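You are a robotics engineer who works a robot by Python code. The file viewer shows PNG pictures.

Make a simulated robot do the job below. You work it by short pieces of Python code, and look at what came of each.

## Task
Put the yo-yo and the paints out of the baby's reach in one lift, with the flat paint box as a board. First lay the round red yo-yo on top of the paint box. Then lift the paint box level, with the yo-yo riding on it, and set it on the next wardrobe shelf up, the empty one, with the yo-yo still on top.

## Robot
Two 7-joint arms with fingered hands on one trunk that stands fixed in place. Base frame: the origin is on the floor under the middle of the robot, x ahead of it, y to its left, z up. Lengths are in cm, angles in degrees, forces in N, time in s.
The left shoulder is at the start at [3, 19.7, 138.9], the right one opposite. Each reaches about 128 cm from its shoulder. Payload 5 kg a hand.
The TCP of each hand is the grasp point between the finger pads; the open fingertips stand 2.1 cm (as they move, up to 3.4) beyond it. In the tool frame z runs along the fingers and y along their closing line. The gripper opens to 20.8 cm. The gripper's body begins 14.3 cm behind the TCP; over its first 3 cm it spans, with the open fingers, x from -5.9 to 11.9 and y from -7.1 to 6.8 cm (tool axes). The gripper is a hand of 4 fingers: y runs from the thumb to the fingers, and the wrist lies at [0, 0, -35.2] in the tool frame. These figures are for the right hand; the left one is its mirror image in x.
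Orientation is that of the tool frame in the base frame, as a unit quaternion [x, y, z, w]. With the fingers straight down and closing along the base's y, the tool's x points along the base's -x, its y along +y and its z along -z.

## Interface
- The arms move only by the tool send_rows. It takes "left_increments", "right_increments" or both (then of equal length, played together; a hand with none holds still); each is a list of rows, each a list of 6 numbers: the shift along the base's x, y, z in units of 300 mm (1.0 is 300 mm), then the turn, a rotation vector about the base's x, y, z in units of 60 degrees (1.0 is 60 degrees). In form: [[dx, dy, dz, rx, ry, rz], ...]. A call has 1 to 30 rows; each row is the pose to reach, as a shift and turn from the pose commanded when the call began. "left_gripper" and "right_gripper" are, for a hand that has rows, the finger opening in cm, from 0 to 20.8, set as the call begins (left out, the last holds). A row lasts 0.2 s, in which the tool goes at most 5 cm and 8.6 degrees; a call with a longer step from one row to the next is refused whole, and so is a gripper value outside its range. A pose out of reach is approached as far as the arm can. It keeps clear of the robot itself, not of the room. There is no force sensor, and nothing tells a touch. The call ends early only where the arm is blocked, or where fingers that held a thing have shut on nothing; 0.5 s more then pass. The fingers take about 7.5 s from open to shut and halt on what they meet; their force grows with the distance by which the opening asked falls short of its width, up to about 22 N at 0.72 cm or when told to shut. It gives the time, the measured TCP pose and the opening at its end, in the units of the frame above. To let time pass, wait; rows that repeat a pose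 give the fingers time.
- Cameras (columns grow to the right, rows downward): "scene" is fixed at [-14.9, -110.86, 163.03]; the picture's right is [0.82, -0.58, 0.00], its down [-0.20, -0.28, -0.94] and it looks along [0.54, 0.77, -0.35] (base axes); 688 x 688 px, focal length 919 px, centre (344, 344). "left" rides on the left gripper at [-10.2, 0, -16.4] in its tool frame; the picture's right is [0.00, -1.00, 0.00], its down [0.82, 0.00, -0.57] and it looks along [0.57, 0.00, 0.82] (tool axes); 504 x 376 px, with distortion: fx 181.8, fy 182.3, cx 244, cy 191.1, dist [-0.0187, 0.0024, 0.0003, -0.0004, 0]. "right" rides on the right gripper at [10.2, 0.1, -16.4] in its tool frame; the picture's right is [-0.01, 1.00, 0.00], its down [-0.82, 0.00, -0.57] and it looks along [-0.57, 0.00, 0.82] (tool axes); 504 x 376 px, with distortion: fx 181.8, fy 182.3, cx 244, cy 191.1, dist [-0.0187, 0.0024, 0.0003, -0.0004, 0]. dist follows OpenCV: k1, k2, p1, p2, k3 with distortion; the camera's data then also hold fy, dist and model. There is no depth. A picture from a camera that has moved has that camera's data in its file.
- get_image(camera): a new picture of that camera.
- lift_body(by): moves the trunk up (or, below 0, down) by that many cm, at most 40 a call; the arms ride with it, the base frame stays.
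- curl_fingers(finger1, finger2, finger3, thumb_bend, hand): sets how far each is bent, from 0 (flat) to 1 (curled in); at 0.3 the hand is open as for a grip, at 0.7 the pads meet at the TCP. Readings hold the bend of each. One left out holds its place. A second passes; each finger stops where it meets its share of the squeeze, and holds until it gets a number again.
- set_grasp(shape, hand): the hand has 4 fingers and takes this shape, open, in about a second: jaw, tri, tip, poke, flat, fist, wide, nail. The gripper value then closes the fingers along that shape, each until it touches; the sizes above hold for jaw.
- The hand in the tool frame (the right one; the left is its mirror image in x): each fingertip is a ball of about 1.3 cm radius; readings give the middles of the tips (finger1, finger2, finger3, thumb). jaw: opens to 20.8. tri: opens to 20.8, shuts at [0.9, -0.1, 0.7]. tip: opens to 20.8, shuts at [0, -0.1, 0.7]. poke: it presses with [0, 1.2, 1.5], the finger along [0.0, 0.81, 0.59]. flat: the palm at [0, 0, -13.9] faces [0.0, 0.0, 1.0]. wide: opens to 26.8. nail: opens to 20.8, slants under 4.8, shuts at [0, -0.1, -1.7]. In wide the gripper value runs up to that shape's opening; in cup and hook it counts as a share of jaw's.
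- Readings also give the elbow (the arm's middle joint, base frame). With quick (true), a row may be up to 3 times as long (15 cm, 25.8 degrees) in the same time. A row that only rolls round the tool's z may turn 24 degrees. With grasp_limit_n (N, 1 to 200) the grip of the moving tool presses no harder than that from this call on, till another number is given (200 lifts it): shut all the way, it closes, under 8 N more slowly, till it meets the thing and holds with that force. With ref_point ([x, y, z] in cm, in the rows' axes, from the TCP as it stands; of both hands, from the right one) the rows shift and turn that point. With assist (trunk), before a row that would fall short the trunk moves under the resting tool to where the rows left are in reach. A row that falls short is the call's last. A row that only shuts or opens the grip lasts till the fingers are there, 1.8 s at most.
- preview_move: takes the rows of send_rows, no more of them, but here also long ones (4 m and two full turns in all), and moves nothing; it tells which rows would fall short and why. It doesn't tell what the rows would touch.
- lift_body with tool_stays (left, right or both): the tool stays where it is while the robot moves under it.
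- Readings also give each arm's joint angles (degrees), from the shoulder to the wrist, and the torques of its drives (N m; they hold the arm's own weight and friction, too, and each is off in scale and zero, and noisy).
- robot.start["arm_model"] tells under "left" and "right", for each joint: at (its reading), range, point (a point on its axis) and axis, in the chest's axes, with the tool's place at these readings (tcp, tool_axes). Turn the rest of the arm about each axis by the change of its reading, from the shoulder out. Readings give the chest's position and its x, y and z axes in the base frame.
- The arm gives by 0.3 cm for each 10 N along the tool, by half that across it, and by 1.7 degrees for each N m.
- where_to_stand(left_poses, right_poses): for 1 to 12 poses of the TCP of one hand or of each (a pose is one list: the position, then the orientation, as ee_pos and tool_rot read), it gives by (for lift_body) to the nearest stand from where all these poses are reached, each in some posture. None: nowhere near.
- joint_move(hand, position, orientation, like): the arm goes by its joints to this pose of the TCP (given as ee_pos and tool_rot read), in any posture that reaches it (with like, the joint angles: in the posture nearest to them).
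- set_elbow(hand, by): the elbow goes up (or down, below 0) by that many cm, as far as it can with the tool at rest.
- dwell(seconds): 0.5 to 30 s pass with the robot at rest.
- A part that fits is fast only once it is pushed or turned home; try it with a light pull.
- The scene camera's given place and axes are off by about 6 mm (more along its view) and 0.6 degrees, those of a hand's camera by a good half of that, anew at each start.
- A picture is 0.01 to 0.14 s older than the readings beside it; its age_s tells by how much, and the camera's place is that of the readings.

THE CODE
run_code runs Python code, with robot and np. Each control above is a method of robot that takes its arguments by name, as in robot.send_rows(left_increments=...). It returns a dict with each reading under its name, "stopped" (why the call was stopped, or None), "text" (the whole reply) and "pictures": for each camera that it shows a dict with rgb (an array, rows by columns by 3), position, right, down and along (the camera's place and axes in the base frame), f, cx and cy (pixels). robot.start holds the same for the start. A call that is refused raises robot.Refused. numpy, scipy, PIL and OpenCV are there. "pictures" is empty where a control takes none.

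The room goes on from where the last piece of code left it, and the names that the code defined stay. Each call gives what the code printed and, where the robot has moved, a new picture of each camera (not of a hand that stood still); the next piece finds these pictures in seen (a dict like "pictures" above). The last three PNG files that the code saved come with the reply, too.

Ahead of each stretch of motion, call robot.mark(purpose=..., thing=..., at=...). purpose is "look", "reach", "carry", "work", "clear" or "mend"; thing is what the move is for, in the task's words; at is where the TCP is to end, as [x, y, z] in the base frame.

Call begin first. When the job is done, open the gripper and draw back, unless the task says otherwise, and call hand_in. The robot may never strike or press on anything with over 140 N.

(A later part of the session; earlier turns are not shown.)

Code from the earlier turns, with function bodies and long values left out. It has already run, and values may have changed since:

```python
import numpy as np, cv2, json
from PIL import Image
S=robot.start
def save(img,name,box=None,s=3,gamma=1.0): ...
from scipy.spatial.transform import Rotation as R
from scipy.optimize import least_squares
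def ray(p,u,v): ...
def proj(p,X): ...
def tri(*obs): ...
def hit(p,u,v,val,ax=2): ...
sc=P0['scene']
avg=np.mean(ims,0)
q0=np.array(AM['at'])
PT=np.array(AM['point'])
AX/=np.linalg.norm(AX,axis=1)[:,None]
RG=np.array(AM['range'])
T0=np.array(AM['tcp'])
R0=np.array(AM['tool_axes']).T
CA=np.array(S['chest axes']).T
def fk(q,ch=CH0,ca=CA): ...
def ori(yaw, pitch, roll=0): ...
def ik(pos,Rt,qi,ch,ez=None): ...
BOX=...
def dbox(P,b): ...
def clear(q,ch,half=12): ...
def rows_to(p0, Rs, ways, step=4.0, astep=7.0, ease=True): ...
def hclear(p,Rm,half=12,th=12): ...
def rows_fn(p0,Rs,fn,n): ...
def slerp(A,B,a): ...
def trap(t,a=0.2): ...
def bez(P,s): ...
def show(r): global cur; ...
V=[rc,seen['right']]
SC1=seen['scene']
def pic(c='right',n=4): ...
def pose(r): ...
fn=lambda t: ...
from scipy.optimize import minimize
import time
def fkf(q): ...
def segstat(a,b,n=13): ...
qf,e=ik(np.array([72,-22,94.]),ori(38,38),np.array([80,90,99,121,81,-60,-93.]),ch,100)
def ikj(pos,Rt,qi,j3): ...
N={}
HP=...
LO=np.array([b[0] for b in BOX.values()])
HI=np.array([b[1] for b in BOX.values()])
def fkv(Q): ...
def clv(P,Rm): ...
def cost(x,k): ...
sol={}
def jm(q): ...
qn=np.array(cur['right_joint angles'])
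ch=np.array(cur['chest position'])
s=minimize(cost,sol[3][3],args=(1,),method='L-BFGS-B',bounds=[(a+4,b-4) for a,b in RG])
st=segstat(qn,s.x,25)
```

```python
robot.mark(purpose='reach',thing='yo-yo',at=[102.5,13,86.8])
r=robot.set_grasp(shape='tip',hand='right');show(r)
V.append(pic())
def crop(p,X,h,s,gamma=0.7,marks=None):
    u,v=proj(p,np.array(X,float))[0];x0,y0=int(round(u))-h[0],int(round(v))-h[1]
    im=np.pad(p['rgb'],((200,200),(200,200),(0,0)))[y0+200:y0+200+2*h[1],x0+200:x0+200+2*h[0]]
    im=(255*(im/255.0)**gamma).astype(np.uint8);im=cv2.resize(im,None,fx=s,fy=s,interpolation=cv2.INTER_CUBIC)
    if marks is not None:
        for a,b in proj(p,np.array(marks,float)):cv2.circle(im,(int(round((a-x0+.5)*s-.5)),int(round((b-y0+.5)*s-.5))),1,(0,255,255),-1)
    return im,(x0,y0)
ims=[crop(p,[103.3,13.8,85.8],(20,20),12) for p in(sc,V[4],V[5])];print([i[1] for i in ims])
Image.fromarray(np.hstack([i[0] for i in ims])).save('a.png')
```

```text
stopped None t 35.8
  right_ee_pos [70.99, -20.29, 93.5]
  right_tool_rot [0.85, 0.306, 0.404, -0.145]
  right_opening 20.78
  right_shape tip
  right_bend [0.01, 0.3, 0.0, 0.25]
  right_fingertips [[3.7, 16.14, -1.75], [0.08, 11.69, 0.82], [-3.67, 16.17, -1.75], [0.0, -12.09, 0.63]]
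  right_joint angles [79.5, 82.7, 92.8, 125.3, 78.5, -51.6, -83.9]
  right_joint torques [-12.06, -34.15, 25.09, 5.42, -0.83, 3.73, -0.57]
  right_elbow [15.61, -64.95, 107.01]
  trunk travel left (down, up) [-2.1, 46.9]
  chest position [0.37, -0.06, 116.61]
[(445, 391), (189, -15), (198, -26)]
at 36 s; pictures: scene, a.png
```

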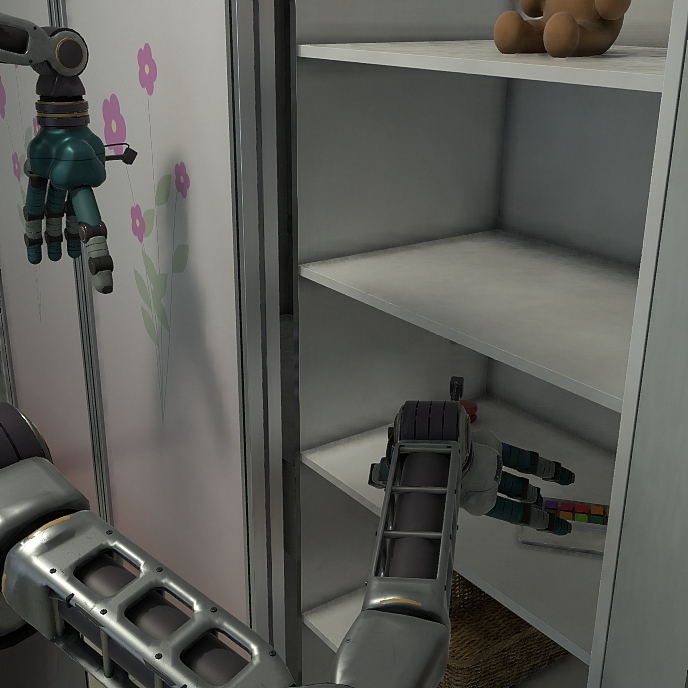

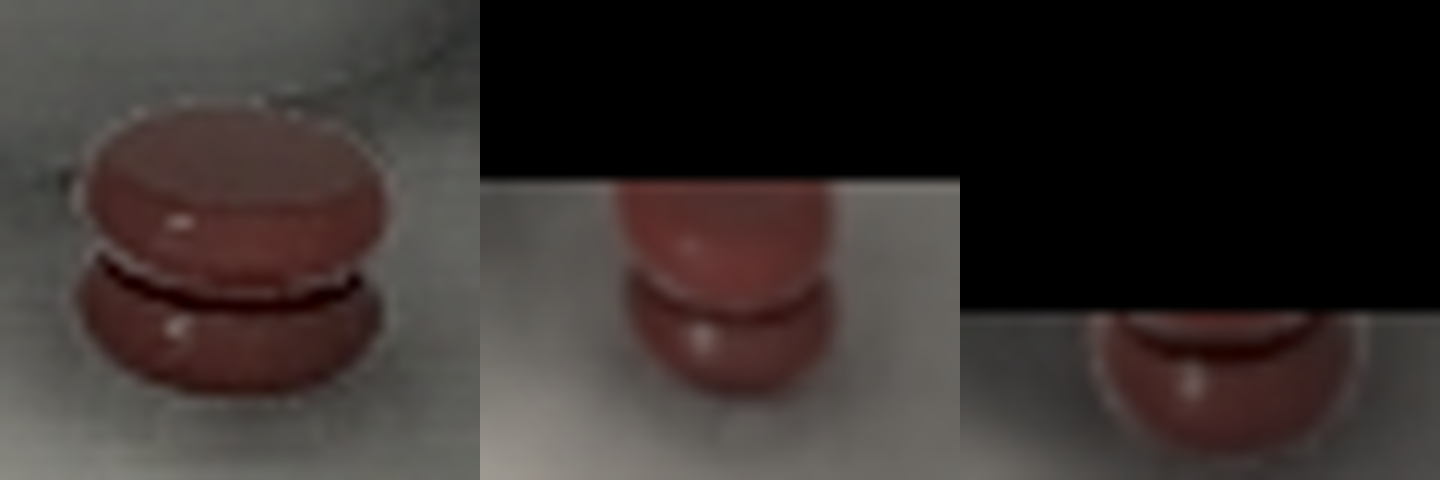

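```python
def go(p,Rt,n=None,via=None,grip=None,a=.3,v=3.0,w=5.0,extra=0,**kw):
    global CMD
    p0,Rs=CMD;p=np.array(p,float)
    pts=[p0]+([np.array(x,float) for x in via] if via else [])+[p]
    L=sum(np.linalg.norm(bez(pts,s+.05)-bez(pts,s)) for s in np.arange(0,1,.05))
    if n is None:n=int(max(2,np.ceil(L/v),np.ceil(np.degrees(R.from_matrix(Rt@Rs.T).magnitude())/w)))
    rows=rows_fn(p0,Rs,lambda t:(bez(pts,trap(t,a)),slerp(Rs,Rt,trap(t,a))),n);rows+= [rows[-1]]*extra
    if grip is not None:kw['right_gripper']=grip
    r=robot.send_rows(right_increments=rows,**kw);show(r)
    CMD=(p,Rt) if not r['stopped'] else pose(r)
    pm,Rm=pose(r);print('err',pm-p,np.degrees(R.from_matrix(Rm@Rt.T).as_rotvec()))
    return r
CMD=pose(cur)
r=go([89,-2.5,90.5],ori(46,35,-3),n=14,grip=8.2)
V.append(pic())
print(pose(cur)[1])
```

```text
stopped None t 39.1
  right_ee_pos [88.98, -2.38, 90.55]
  right_tool_rot [0.808, 0.368, 0.427, -0.171]
  right_opening 8.11
  right_shape tip
  right_bend [0.01, 0.54, 0.0, 0.54]
  right_fingertips [[3.7, 16.06, -1.58], [-0.01, 5.29, 0.9], [-3.67, 16.17, -1.75], [-0.03, -5.64, 0.57]]
  right_joint angles [51.9, 90.4, 85.4, 99.7, 74.1, -45.4, -91.5]
  right_joint torques [-17.36, -42.36, 28.13, 7.39, -0.64, 4.03, -0.71]
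  right_elbow [35.96, -52.09, 104.24]
  trunk travel left (down, up) [-2.1, 46.9]
  chest position [0.37, -0.0, 116.58]
err [-0.02  0.12  0.05] [0.03 0.36 0.12]
[[ 0.36  0.74  0.56]
 [ 0.45 -0.67  0.59]
 [ 0.82  0.04 -0.58]]
at 39 s; pictures: scene, right
```

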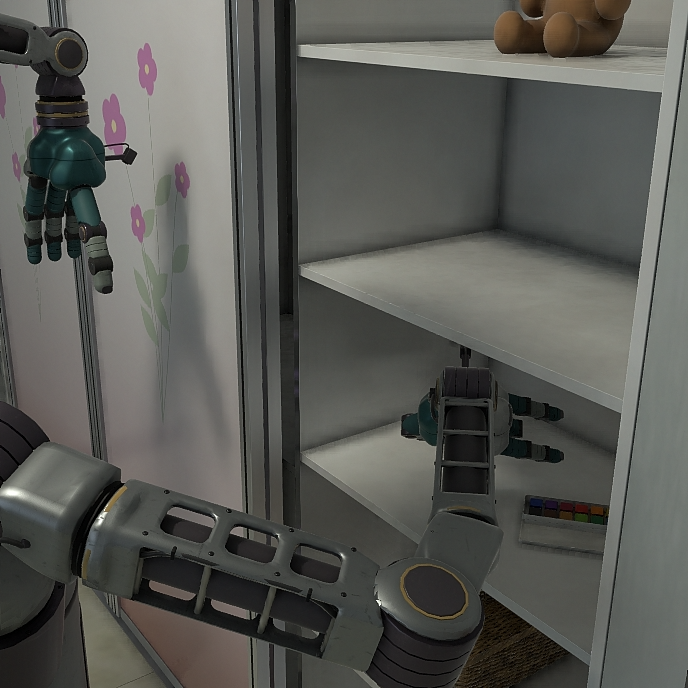

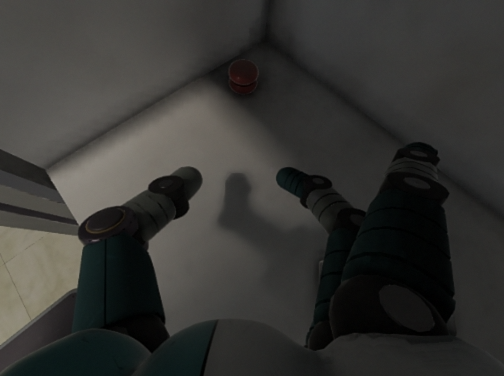

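```python
sca=dict(sc);sca['rgb']=avg
def rect(p,O,yaw,z,xr,yr,s=40):
    a=np.radians(yaw);f=np.array([np.cos(a),np.sin(a),0]);rt=np.array([np.sin(a),-np.cos(a),0])
    U,W=np.meshgrid(np.arange(xr[0],xr[1],1/s),np.arange(yr[1],yr[0],-1/s))
    X=np.array([O[0],O[1],z])+U[...,None]*rt+W[...,None]*f
    c=(X-p['position']);x=(c@p['right'])/(c@p['along']);y=(c@p['down'])/(c@p['along'])
    k=np.array(p.get('dist',np.zeros(5)));r2=x*x+y*y;g=1+k[0]*r2+k[1]*r2*r2
    u=p['f']*(x*g+2*k[2]*x*y+k[3]*(r2+2*x*x))+p['cx'];v=p.get('fy',p['f'])*(y*g+k[2]*(r2+2*y*y)+2*k[3]*x*y)+p['cy']
    return cv2.remap(p['rgb'].astype(np.float32),u.astype(np.float32),v.astype(np.float32),cv2.INTER_CUBIC).clip(0,255),X
def g8(im,g=.7):return (255*(im/255)**g).astype(np.uint8)
views=[sca]+V[1:6]
RE=[rect(p,[91.8,-25.3],40,85.5,(-10,10),(-11,5),25) for p in views]
Image.fromarray(g8(np.vstack([np.hstack([x[0] for x in RE[:3]]),np.hstack([x[0] for x in RE[3:]])]))).save('a.png')
im,o=crop(V[6],[103,13.3,85.8],(45,45),10,0.5);print(o);Image.fromarray(im).save('b.png')
p=V[6];pc,Rc=pose(cur)
tips=np.array(cur['right_fingertips'])@Rc.T+pc
def sph(p,C,r,n=40):
    d=C-p['position'];D=np.linalg.norm(d);d/=D;a=np.cross(d,[0,0,1.]);a/=np.linalg.norm(a);b=np.cross(d,a);t=np.linspace(0,2*np.pi,n,endpoint=False)
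    return C-d*r*r/D+r*np.sqrt(1-r*r/D/D)*(np.cos(t)[:,None]*a+np.sin(t)[:,None]*b)
im,o=crop(p,pc,(90,40),8,0.5,np.vstack([sph(p,t,1.3) for t in tips]));Image.fromarray(im).save('c.png');print(o)
```

```text
(197, 33)
(154, 140)
at 39 s; pictures: a.png, b.png, c.png
```

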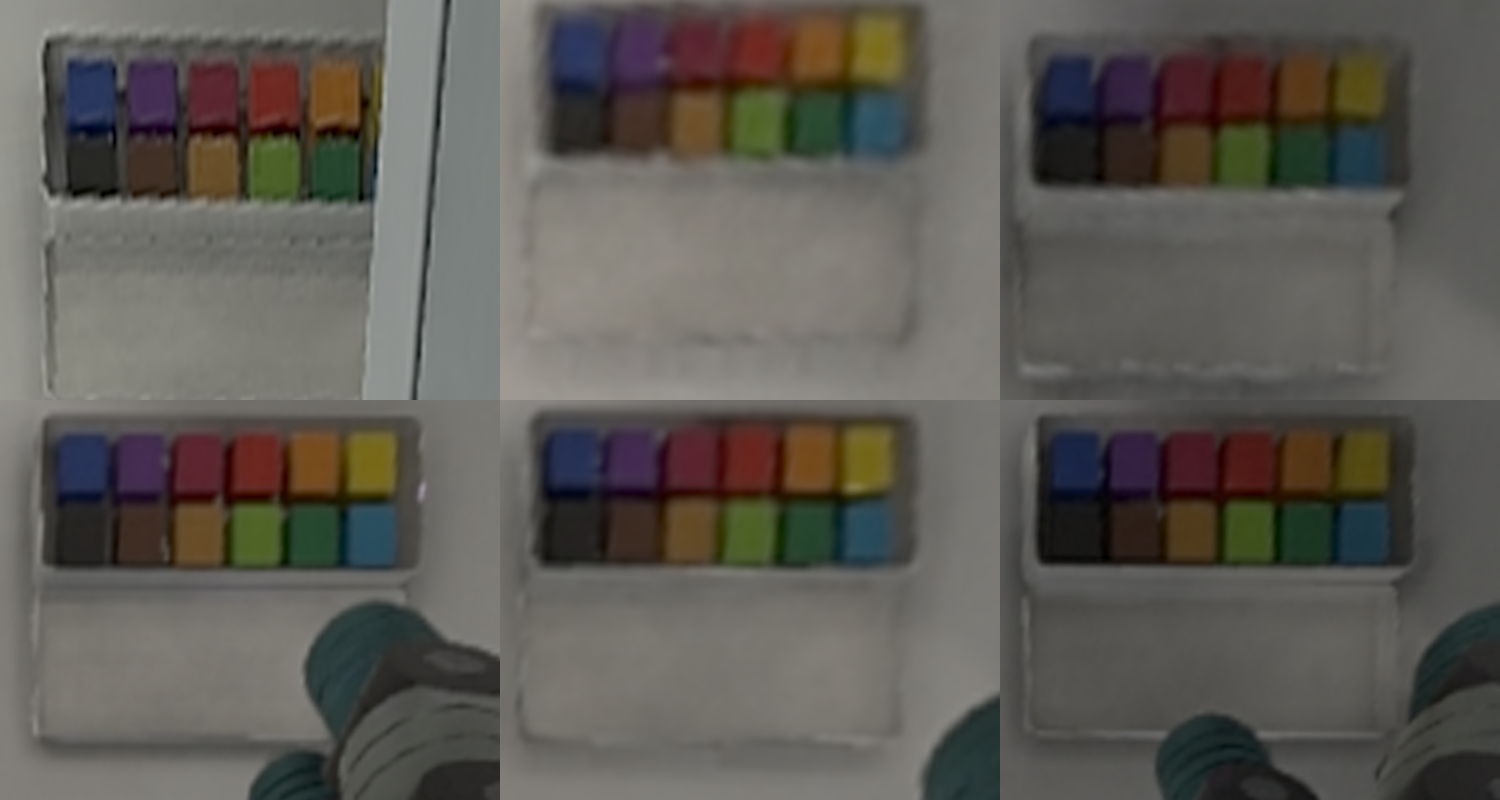

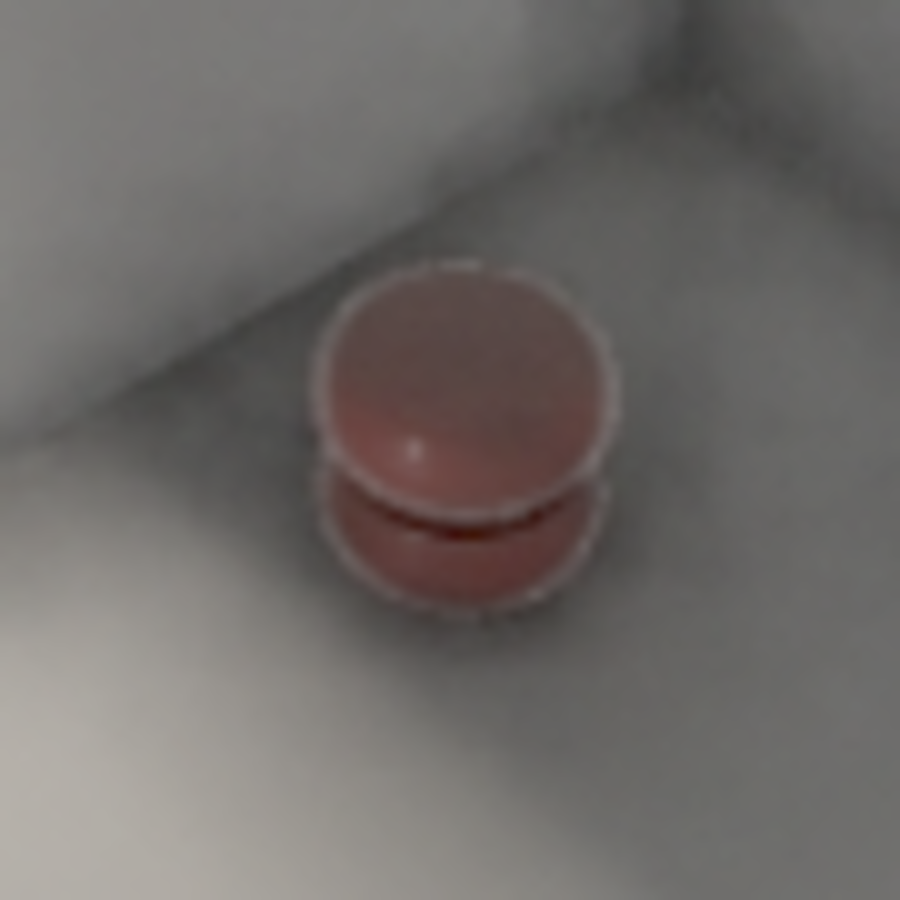

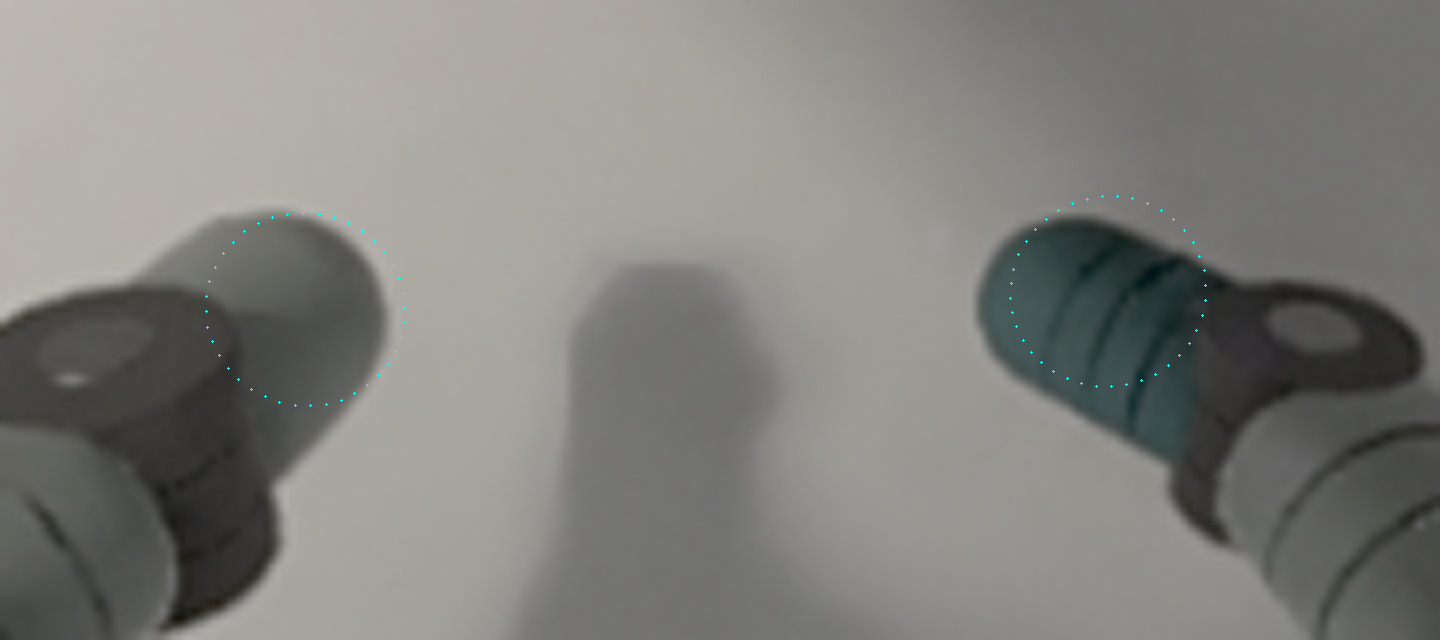

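```python
SC6=pic('scene');r6=robot.get_image(camera='right');print({k:v for k,v in r6.items() if k.startswith('right_')})
def tipsW(pos,quat,tips): return np.array(tips)@R.from_quat(quat).as_matrix().T+np.array(pos)
JT=S['right_fingertips']
T_0=tipsW(S['right_ee_pos'],S['right_tool_rot'],JT);T_1=tipsW([55.35,-30.12,118.7],[0.872,0.219,0.426,-0.104],JT)
T_6=tipsW(cur['right_ee_pos'],cur['right_tool_rot'],cur['right_fingertips']);T_L=tipsW(cur['left_ee_pos'],cur['left_tool_rot'],cur['left_fingertips'])
RAD=[1.3,1.3,1.3,1.5]
def ov(p,T,c,h,s,g=.5): return crop(p,c,h,s,g,np.vstack([sph(p,t,r) for t,r in zip(T,RAD)]))[0]
A=[ov(sca,T_0,T_0[1],(45,35),6),ov(sca,T_0,T_0[3],(45,35),6),ov(SC1,T_1,T_1[1],(45,50),6)[90:510]]
B=[ov(SC6,T_6,(T_6[0]+T_6[2])/2,(45,35),6),ov(SC6,T_L,T_L[1],(45,35),6),ov(SC6,T_L,T_L[3],(45,35),6)]
Image.fromarray(np.vstack([np.hstack(A),np.hstack(B)])).save('a.png')
T_3=tipsW([72.05,-23.98,93.81],[0.852,0.311,0.397,-0.145],JT)
Image.fromarray(ov(V[3],T_3,[72.05,-23.98,93.81],(140,65),6)).save('b.png')
V[6]=pic();Image.fromarray(ov(V[6],T_6,pc,(140,65),6)).save('c.png')
```

```text
{}
at 39 s; pictures: a.png, b.png, c.png
```

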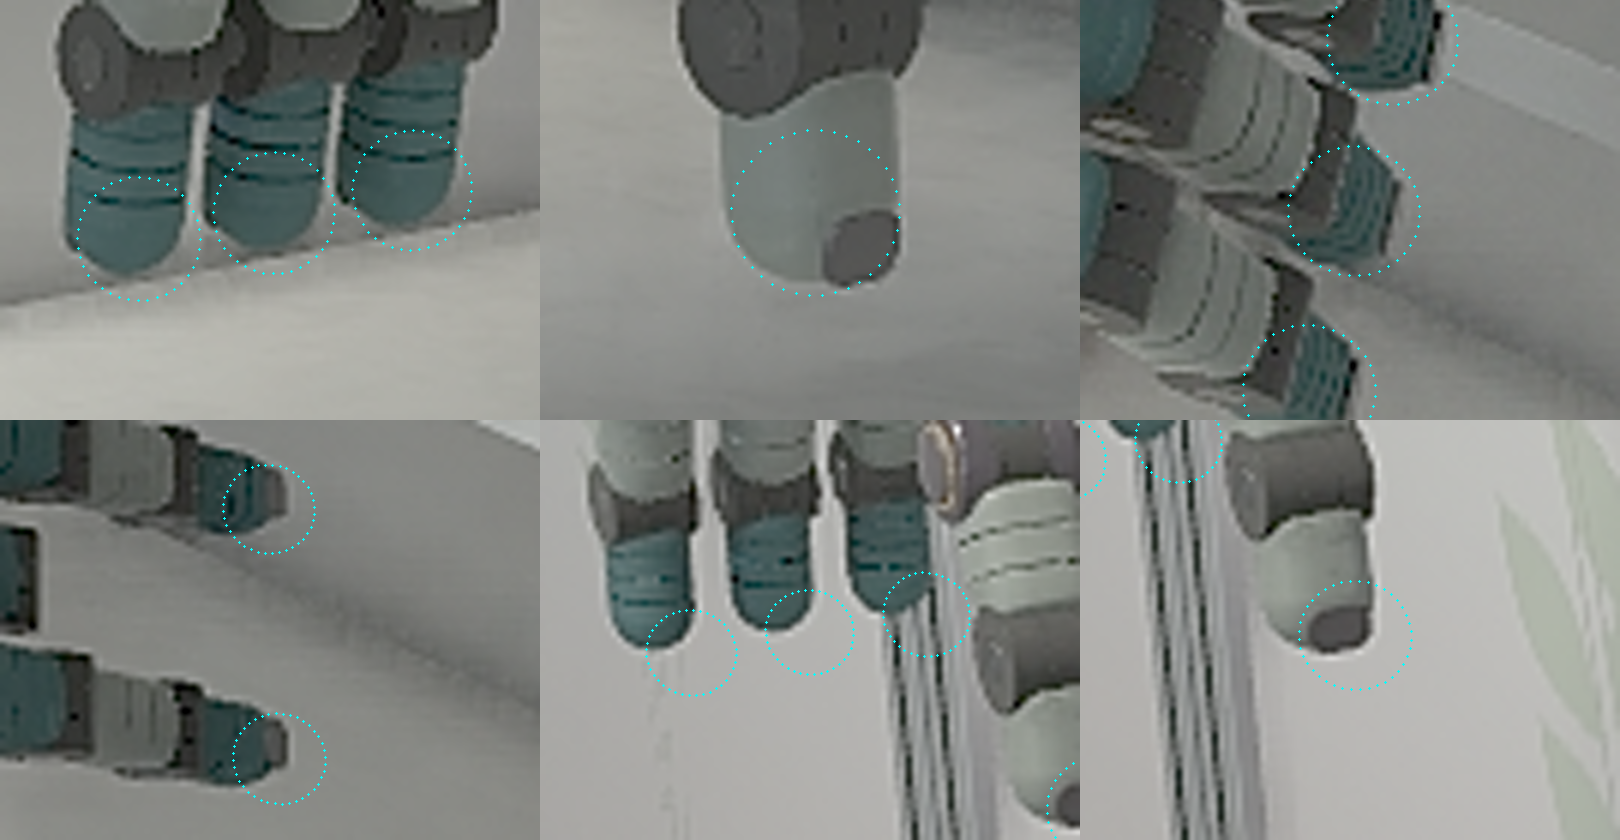

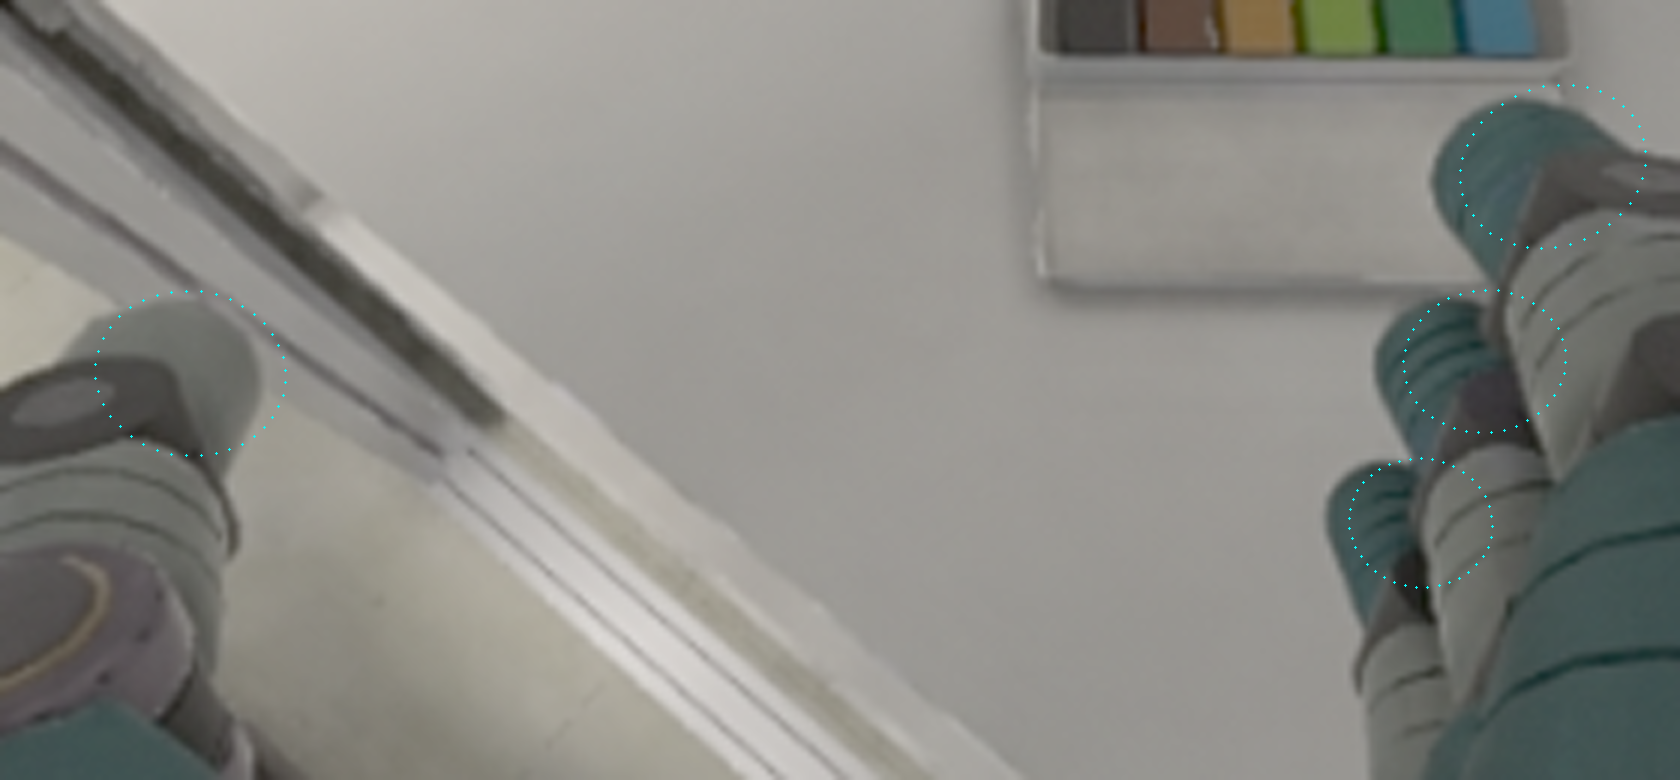

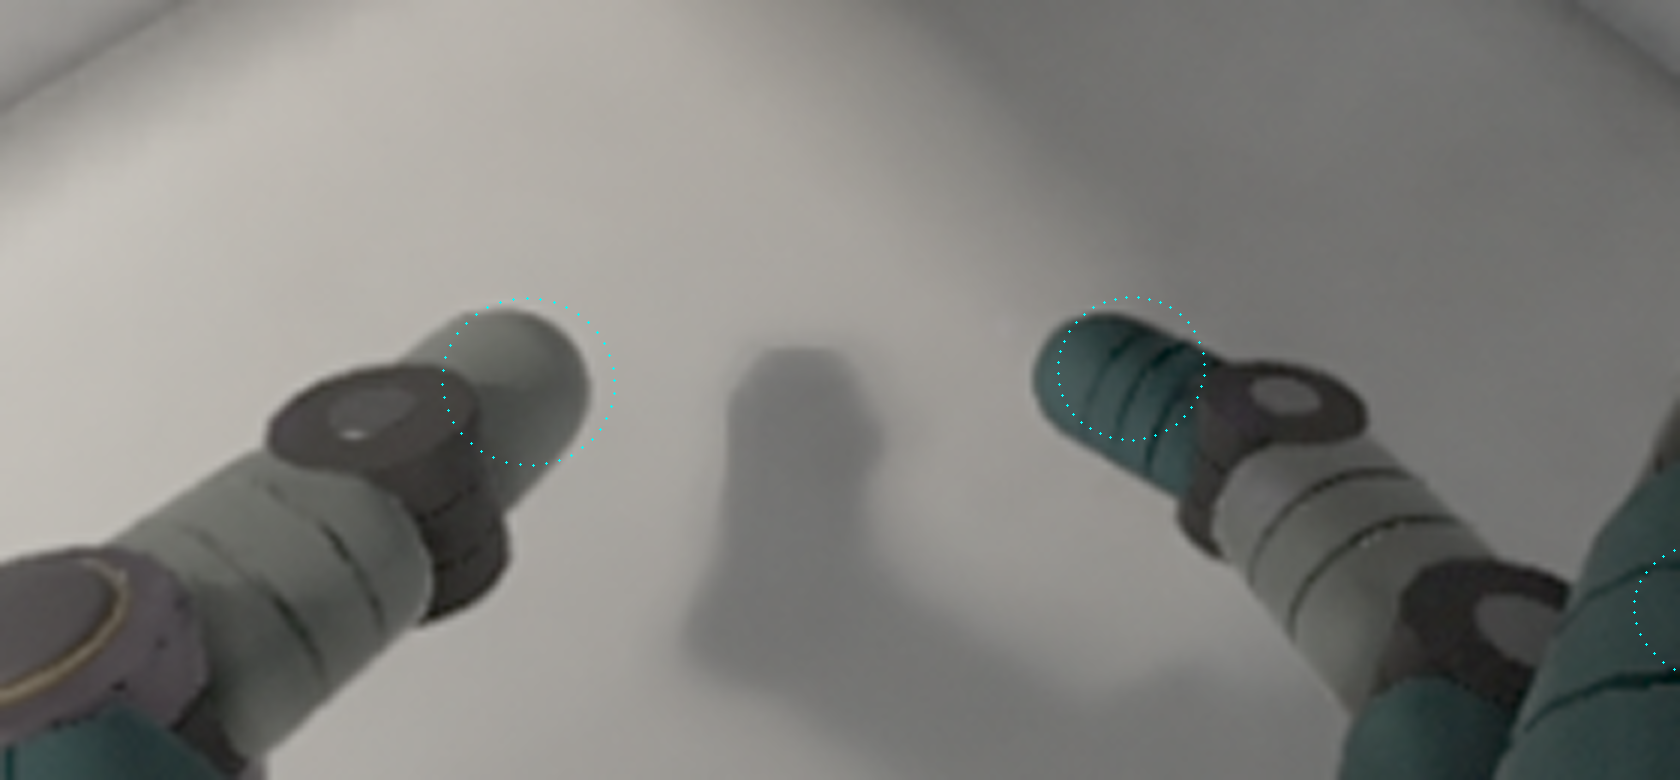

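```python
def pans(p,guess_row,guess_col,O=[91.8,-25.3],yaw=40,z=85.5,n=6):
    im,X=rect(p,O,yaw,z,(-10,10),(-11,5),25);out={}
    for i in range(n):
        c=np.array([guess_row,guess_col[0]+i*guess_col[1]],float)
        for it in range(4):
            r0,c0=np.round(c).astype(int);col=np.median(im[r0-10:r0+10,c0-10:c0+10].reshape(-1,3),0)
            y0=max(r0-40,0);w=im[y0:r0+40,c0-30:c0+30];ch_=col-col.mean();t=((w-w.mean(2,keepdims=True))@ch_)/(ch_@ch_)
            m=np.clip((np.minimum(t,1+(w.mean(2)/col.mean()-1)*1.5)-0.6)/0.15,0,1)
            yy,xx=np.mgrid[y0:r0+40,c0-30:c0+30];c=np.array([(m*yy).sum(),(m*xx).sum()])/m.sum()
        Xp=X[0,0]+(X[1,0]-X[0,0])*c[0]+(X[0,1]-X[0,0])*c[1];out['p%d'%i]=proj(p,Xp)[0]
    return out
OBS=[] # (view key, point name, uv, sigma)
VW={'s':sca,**{i:V[i] for i in range(7)}}
for k,gr,gc,n in(('s',93,(92,61),5),(1,50,(80,59),6),(2,88,(68,58.5),6),(3,63,(83,58),6),(4,60,(75,59),6),(5,62,(75,57.5),6)):
    for nme,uv in pans(VW[k],gr,gc,n=n).items():OBS.append((k,nme,uv,0.4))
# yo-yo lower disc centre and upper disc centre
px=lambda o,s,a,b:np.array([o[0]+(a+.5)/s-.5,o[1]+(b+.5)/s-.5])
OBS+=[('s','yu',px((440,385),16,394,362),.5),('s','yl',px((440,385),16,387,503),.7),(6,'yu',px((197,33),10,466,392),.5),(6,'yl',px((197,33),10,464,490),.8),
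      (4,'yl',px((189,-15),12,252,305),.8),(5,'yl',px((198,-26),12,268,345),.8)]
OBS+=[('s','FL',np.array([301.8,452.7]),1.5),(0,'FL',np.array([377.1,135.5]),1),(2,'FL',px((0,0),3,262,188),1.5),(3,'FL',np.array([69,74.]),3),
      ('s','FU',np.array([299.8,265.2]),1.5),(0,'FU',np.array([474,190.7]),2),('s','FD',np.array([303,613.7]),1.5),(0,'FD',np.array([337.1,113.6]),1),(2,'FD',px((0,0),3,466,424),1.5)]
KN=[('s',T_0[1],(-2.3,-3.9),.8),('s',T_0[3],(-.4,-2.0),.9),('s',T_1[1],(-3.3,-1.8),.9),('s',T_6[0],(-5,-3),.9),('s',T_6[2],(-6.2,-3.2),.9),('s',T_L[1],(-7,-7.3),.7),('s',T_L[3],(-6,-6.3),.8),
    (3,T_3[3],(-4.2,1.7),.8),(3,T_3[0],(-4.6,2.0),.8),(3,T_3[1],(-4.7,1.5),.8),(3,T_3[2],(-3.8,.8),.8),(6,T_6[3],(-4.2,1.8),.8),(6,T_6[1],(-4.2,2.6),.8)]
KN=[(k,X,proj(VW[k],X)[0]+d,s) for k,X,d,s in KN]
def adj(p,e):
    M=np.c_[p['right'],p['down'],p['along']];q=dict(p);q['position']=p['position']+M@e[:3]
    M=M@R.from_rotvec(np.radians(e[3:])).as_matrix();q['right'],q['down'],q['along']=M.T;return q
def BA():
    names=sorted({o[1] for o in OBS});ks=[k for k in VW if k!='s']
    X0=[tri(*[(VW[k],*uv) for k,n,uv,s in OBS if n==nm])[0] for nm in names]
    def f(x):
        es,eh=x[:6],x[6:12];ev=x[12:12+6*len(ks)].reshape(-1,6);X=dict(zip(names,x[12+6*len(ks):].reshape(-1,3)))
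        C={k:adj(VW[k],eh+e) for k,e in zip(ks,ev)};C['s']=adj(VW['s'],es)
        r=[es/[.5,.5,.9,.5,.5,.5],eh/[.3,.3,.4,.3,.3,.3],(ev/[.05,.05,.05,.12,.12,.12]).ravel()]
        r+=[(proj(C[k],X[n])[0]-uv)/s for k,n,uv,s in OBS]
        r+=[(proj(C[k] if k=='s' else adj(VW[k],eh),Xk)[0]-uv)/s for k,Xk,uv,s in KN]
        zs=np.array([X['p%d'%i][2] for i in range(6)]);r+=[(zs-zs.mean())/.02,(X['yu']-X['yl'])[:2]/.03,(X['FL']-X['FU'])[:2]/.1,(X['FL']-X['FD'])[:2]/.1]
        return np.concatenate(r)
    s=least_squares(f,np.r_[np.zeros(12+6*len(ks)),np.ravel(X0)],loss='soft_l1',f_scale=1.5)
    sd=np.sqrt(np.diag(np.linalg.inv(s.jac.T@s.jac)));o=12+6*len(ks)
    print('rms',np.sqrt(np.mean(s.fun**2)),'scene',s.x[:6],'hand',s.x[6:12],sd[6:12]);print(s.x[12:o].reshape(-1,6))
    X=dict(zip(names,s.x[o:].reshape(-1,3)))
    for i,n in enumerate(names):print(n,X[n],sd[o+3*i:o+3*i+3])
    return s.x[:6],s.x[6:12],dict(zip(ks,s.x[12:o].reshape(-1,6))),X
ES,EH,EV,XX=BA()
```

```text
rms 0.3722731175211005 scene [-0.64 -0.43  0.73 -0.43  0.53 -0.37] hand [ 0.39 -0.28 -0.03 -0.27  0.19  0.12] [0.08 0.06 0.07 0.14 0.14 0.14]
[[-0.    0.01  0.   -0.08 -0.02  0.03]
 [ 0.01  0.01 -0.   -0.04  0.05  0.04]
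 [ 0.   -0.   -0.01  0.05  0.   -0.02]
 [ 0.    0.    0.01 -0.04  0.01  0.01]
 [-0.   -0.01 -0.01  0.06 -0.   -0.02]
 [ 0.   -0.    0.01 -0.02 -0.    0.01]
 [-0.    0.    0.   -0.   -0.01 -0.01]]
FD [69.93 21.16 45.59] [0.43 0.68 0.77]
FL [69.93 21.16 82.22] [0.42 0.68 0.52]
FU [ 69.93  21.16 119.1 ] [0.43 0.68 0.34]
p0 [ 91.6  -18.2   83.32] [0.14 0.1  0.15]
p1 [ 93.2  -20.13  83.32] [0.15 0.1  0.15]
p2 [ 94.83 -22.06  83.32] [0.15 0.1  0.15]
p3 [ 96.42 -23.96  83.32] [0.16 0.1  0.15]
p4 [ 98.04 -25.87  83.32] [0.17 0.1  0.15]
p5 [ 99.58 -27.75  83.32] [0.18 0.1  0.15]
yl [105.72  15.05  82.81] [0.44 0.45 0.39]
yu [105.72  15.05  84.79] [0.44 0.45 0.38]
at 39 s; pictures: none, as the robot has not moved
```

```python
def C(k):return adj(VW[k],ES) if k=='s' else adj(VW[k],EH+EV.get(k,0))
print('floor corner',tri((C(0),*px((0,0),3,611,250)),(C(2),*px((0,0),3,863,763))))
ZS=82.1
print('back-left',hit(C('s'),486.2,393.7,ZS),hit(C(6),*px((197,33),10,690,72),ZS))
print('left wall',hit(C(6),*px((197,33),10,60,425),ZS),hit(C(6),*px((197,33),10,420,220),ZS),hit(C(6),49,169,ZS))
print('front right',hit(C(0),177,136,ZS),hit(C(2),*px((0,0),3,1335,140),ZS))
print('upper edge',hit(C(0),200,191.5,70,0),hit(C(0),200,187.5,70,0),hit(C('s'),622,400,70,0),hit(C('s'),621,412.5,70,0),hit(C('s'),590,654.5,70,0))
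print('top shelf',hit(C('s'),298,45,70,0),hit(C('s'),298,57,70,0),hit(C('s'),661,92,70,0))
print('panel',hit(C(0),203.2,83,0))
```

```text
floor corner (array([ 61.44, -68.38, -45.91]), [0.25, 0.25])
back-left [118.7   21.87  82.1 ] [119.    21.95  82.1 ]
left wall [101.38  22.17  82.1 ] [110.97  22.11  82.1 ] [70.65 21.71 82.1 ]
front right [ 69.48 -56.66  82.1 ] [117.64 -56.59  82.1 ]
upper edge [ 70.   -40.72 118.69] [ 70.   -41.03 117.1 ] [ 70.   -48.41 118.93] [ 70.   -48.49 117.33] [ 70.   -48.45  82.09]
top shelf [ 70.    21.41 155.9 ] [ 70.    21.43 154.05] [ 70.   -48.4  154.21]
panel [ 57.84 -59.78   0.  ]
at 39 s; pictures: none, as the robot has not moved
```

```python
BOX={'s84':([69.5,-57,80.3],[119,22,82.1]),'s120':([69.5,-57,117.1],[119,22,118.9]),'s156':([69.5,-57,154.0],[119,22,155.9]),
'right':([57.5,-75,0],[120,-56.6,230]),'left':([67,21.6,0],[120,24,230]),'door':([58,18,0],[68,150,230]),'back':([118,-60,0],[120,22,230])}
Ry=ori(48,42,-5);PIN=np.array([0,-0.05,0.73]);fw=lambda a:np.array([np.cos(np.radians(a)),np.sin(np.radians(a)),0])
Y=np.array([105.7,15.05,83.9]);pt=Y-Ry@PIN-4.5*fw(48)+[0,0,2.2]
ch=np.array(cur['chest position']);q,e=ik(pt,Ry,np.array(cur['right_joint angles']),ch,104);print(pt,q,e,clear(q,ch,6))
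r=go(pt,Ry,n=9)
V.append(pic());VW[7]=V[7]
def circ(c,r,n=36):
    t=np.linspace(0,2*np.pi,n,endpoint=False);return np.array(c)+r*np.c_[np.cos(t),np.sin(t),0*t]
im,o=crop(C(7),Y,(45,45),10,0.5,np.vstack([circ(XX['yu'],2.62),circ(XX['yl'],2.62),XX['yu'],XX['yl']]));print(o);Image.fromarray(im).save('b.png')
```

```text
[102.36  11.27  86.59] [  24.52   99.67   92.54   63.29   74.12  -53.25 -107.86] 0.00019062475395514866 {'fore': ('s120', 1.0), 'wrist': ('s120', 2.0), 'palm': ('s84', 8.1), 'cam': ('s120', 9.8), 'tips': ('s84', 0.2)}
stopped None t 42.1
  right_ee_pos [102.25, 11.31, 86.62]
  right_tool_rot [0.816, 0.41, 0.377, -0.151]
  right_opening 8.16
  right_shape tip
  right_bend [0.01, 0.54, 0.01, 0.54]
  right_fingertips [[3.7, 16.06, -1.58], [-0.01, 5.29, 0.9], [-3.69, 16.16, -1.72], [-0.03, -5.64, 0.57]]
  right_joint angles [24.8, 94.1, 83.6, 64.3, 82.1, -47.8, -106.2]
  right_joint torques [-20.9, -56.62, 24.15, 8.01, 0.08, 3.58, -0.75]
  right_elbow [48.21, -33.6, 107.59]
  trunk travel left (down, up) [-2.1, 46.9]
  chest position [0.54, 0.13, 116.7]
err [-0.11  0.04  0.03] [0.04 0.12 0.4 ]
(197, 107)
at 42 s; pictures: scene, right, b.png
```

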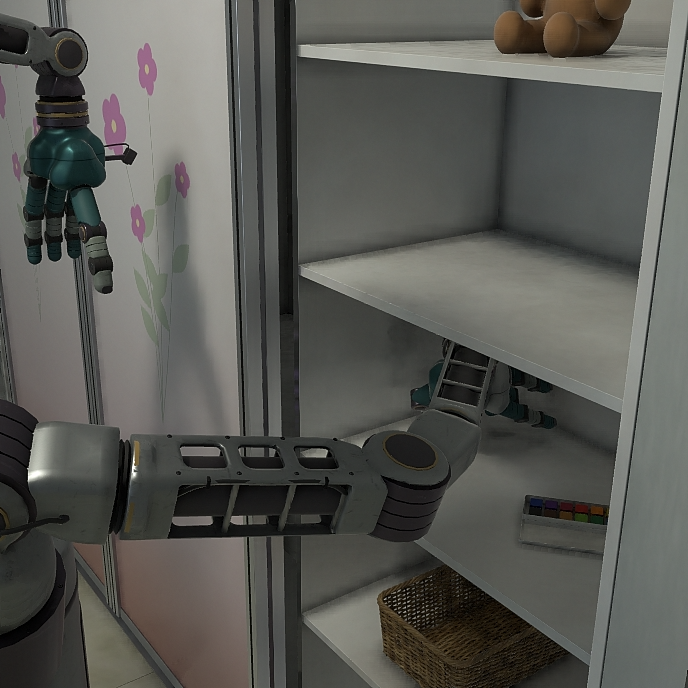

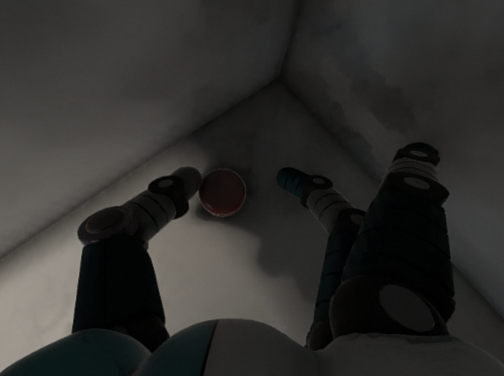

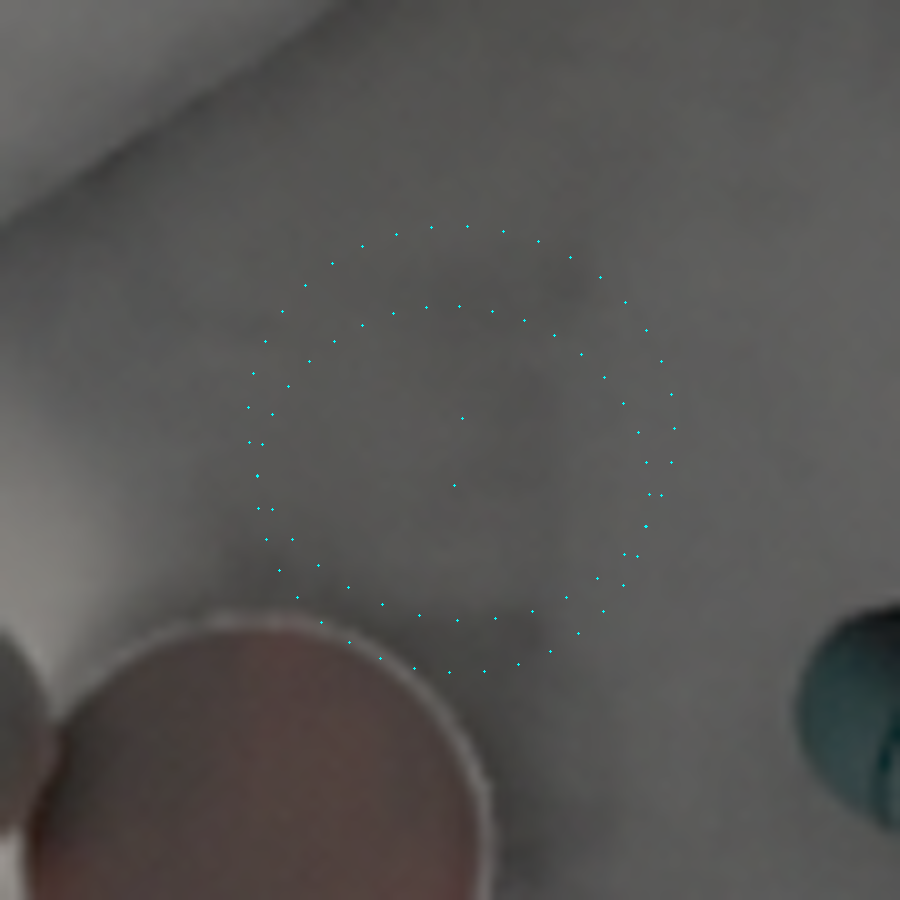

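```python
c7=C(7)
lines=np.vstack([np.linspace([80,22,ZS],[118.8,22,ZS],30),np.linspace([118.8,22,ZS],[118.5,-10,ZS],30),np.linspace([118.8,22,ZS],[118.8,22,ZS+20],15)])
im=cv2.resize(g8(c7['rgb'],.45),None,fx=3,fy=3,interpolation=cv2.INTER_CUBIC)
for a,b in proj(c7,lines):cv2.circle(im,(int(a*3+1),int(b*3+1)),2,(0,255,255),-1)
Image.fromarray(im).save('a.png')
print(tri((c7,222.3,192),(C(6),*px((197,33),10,466,392))),hit(c7,222.3,192,84.8))
Yn=hit(c7,222.3,192,84.8)
im,o=crop(c7,Yn,(45,45),10,0.45,np.vstack([circ(Yn,2.62),circ(Yn-[0,0,2],2.62),Yn]));print(o);Image.fromarray(im).save('b.png')
SC7=pic('scene');save(SC7['rgb'],'c.png',(380,320,620,570),5,0.5)
print(tipsW(cur['right_ee_pos'],cur['right_tool_rot'],cur['right_fingertips']))
```

```text
(array([100.43,  10.57,  90.04]), [0.71, 0.71]) [100.44  12.21  84.8 ]
(177, 147)
[[115.46   2.57  91.42]
 [106.84   8.54  86.34]
 [112.67  -1.68  86.06]
 [ 98.1   15.09  85.86]]
at 42 s; pictures: a.png, b.png, c.png
```

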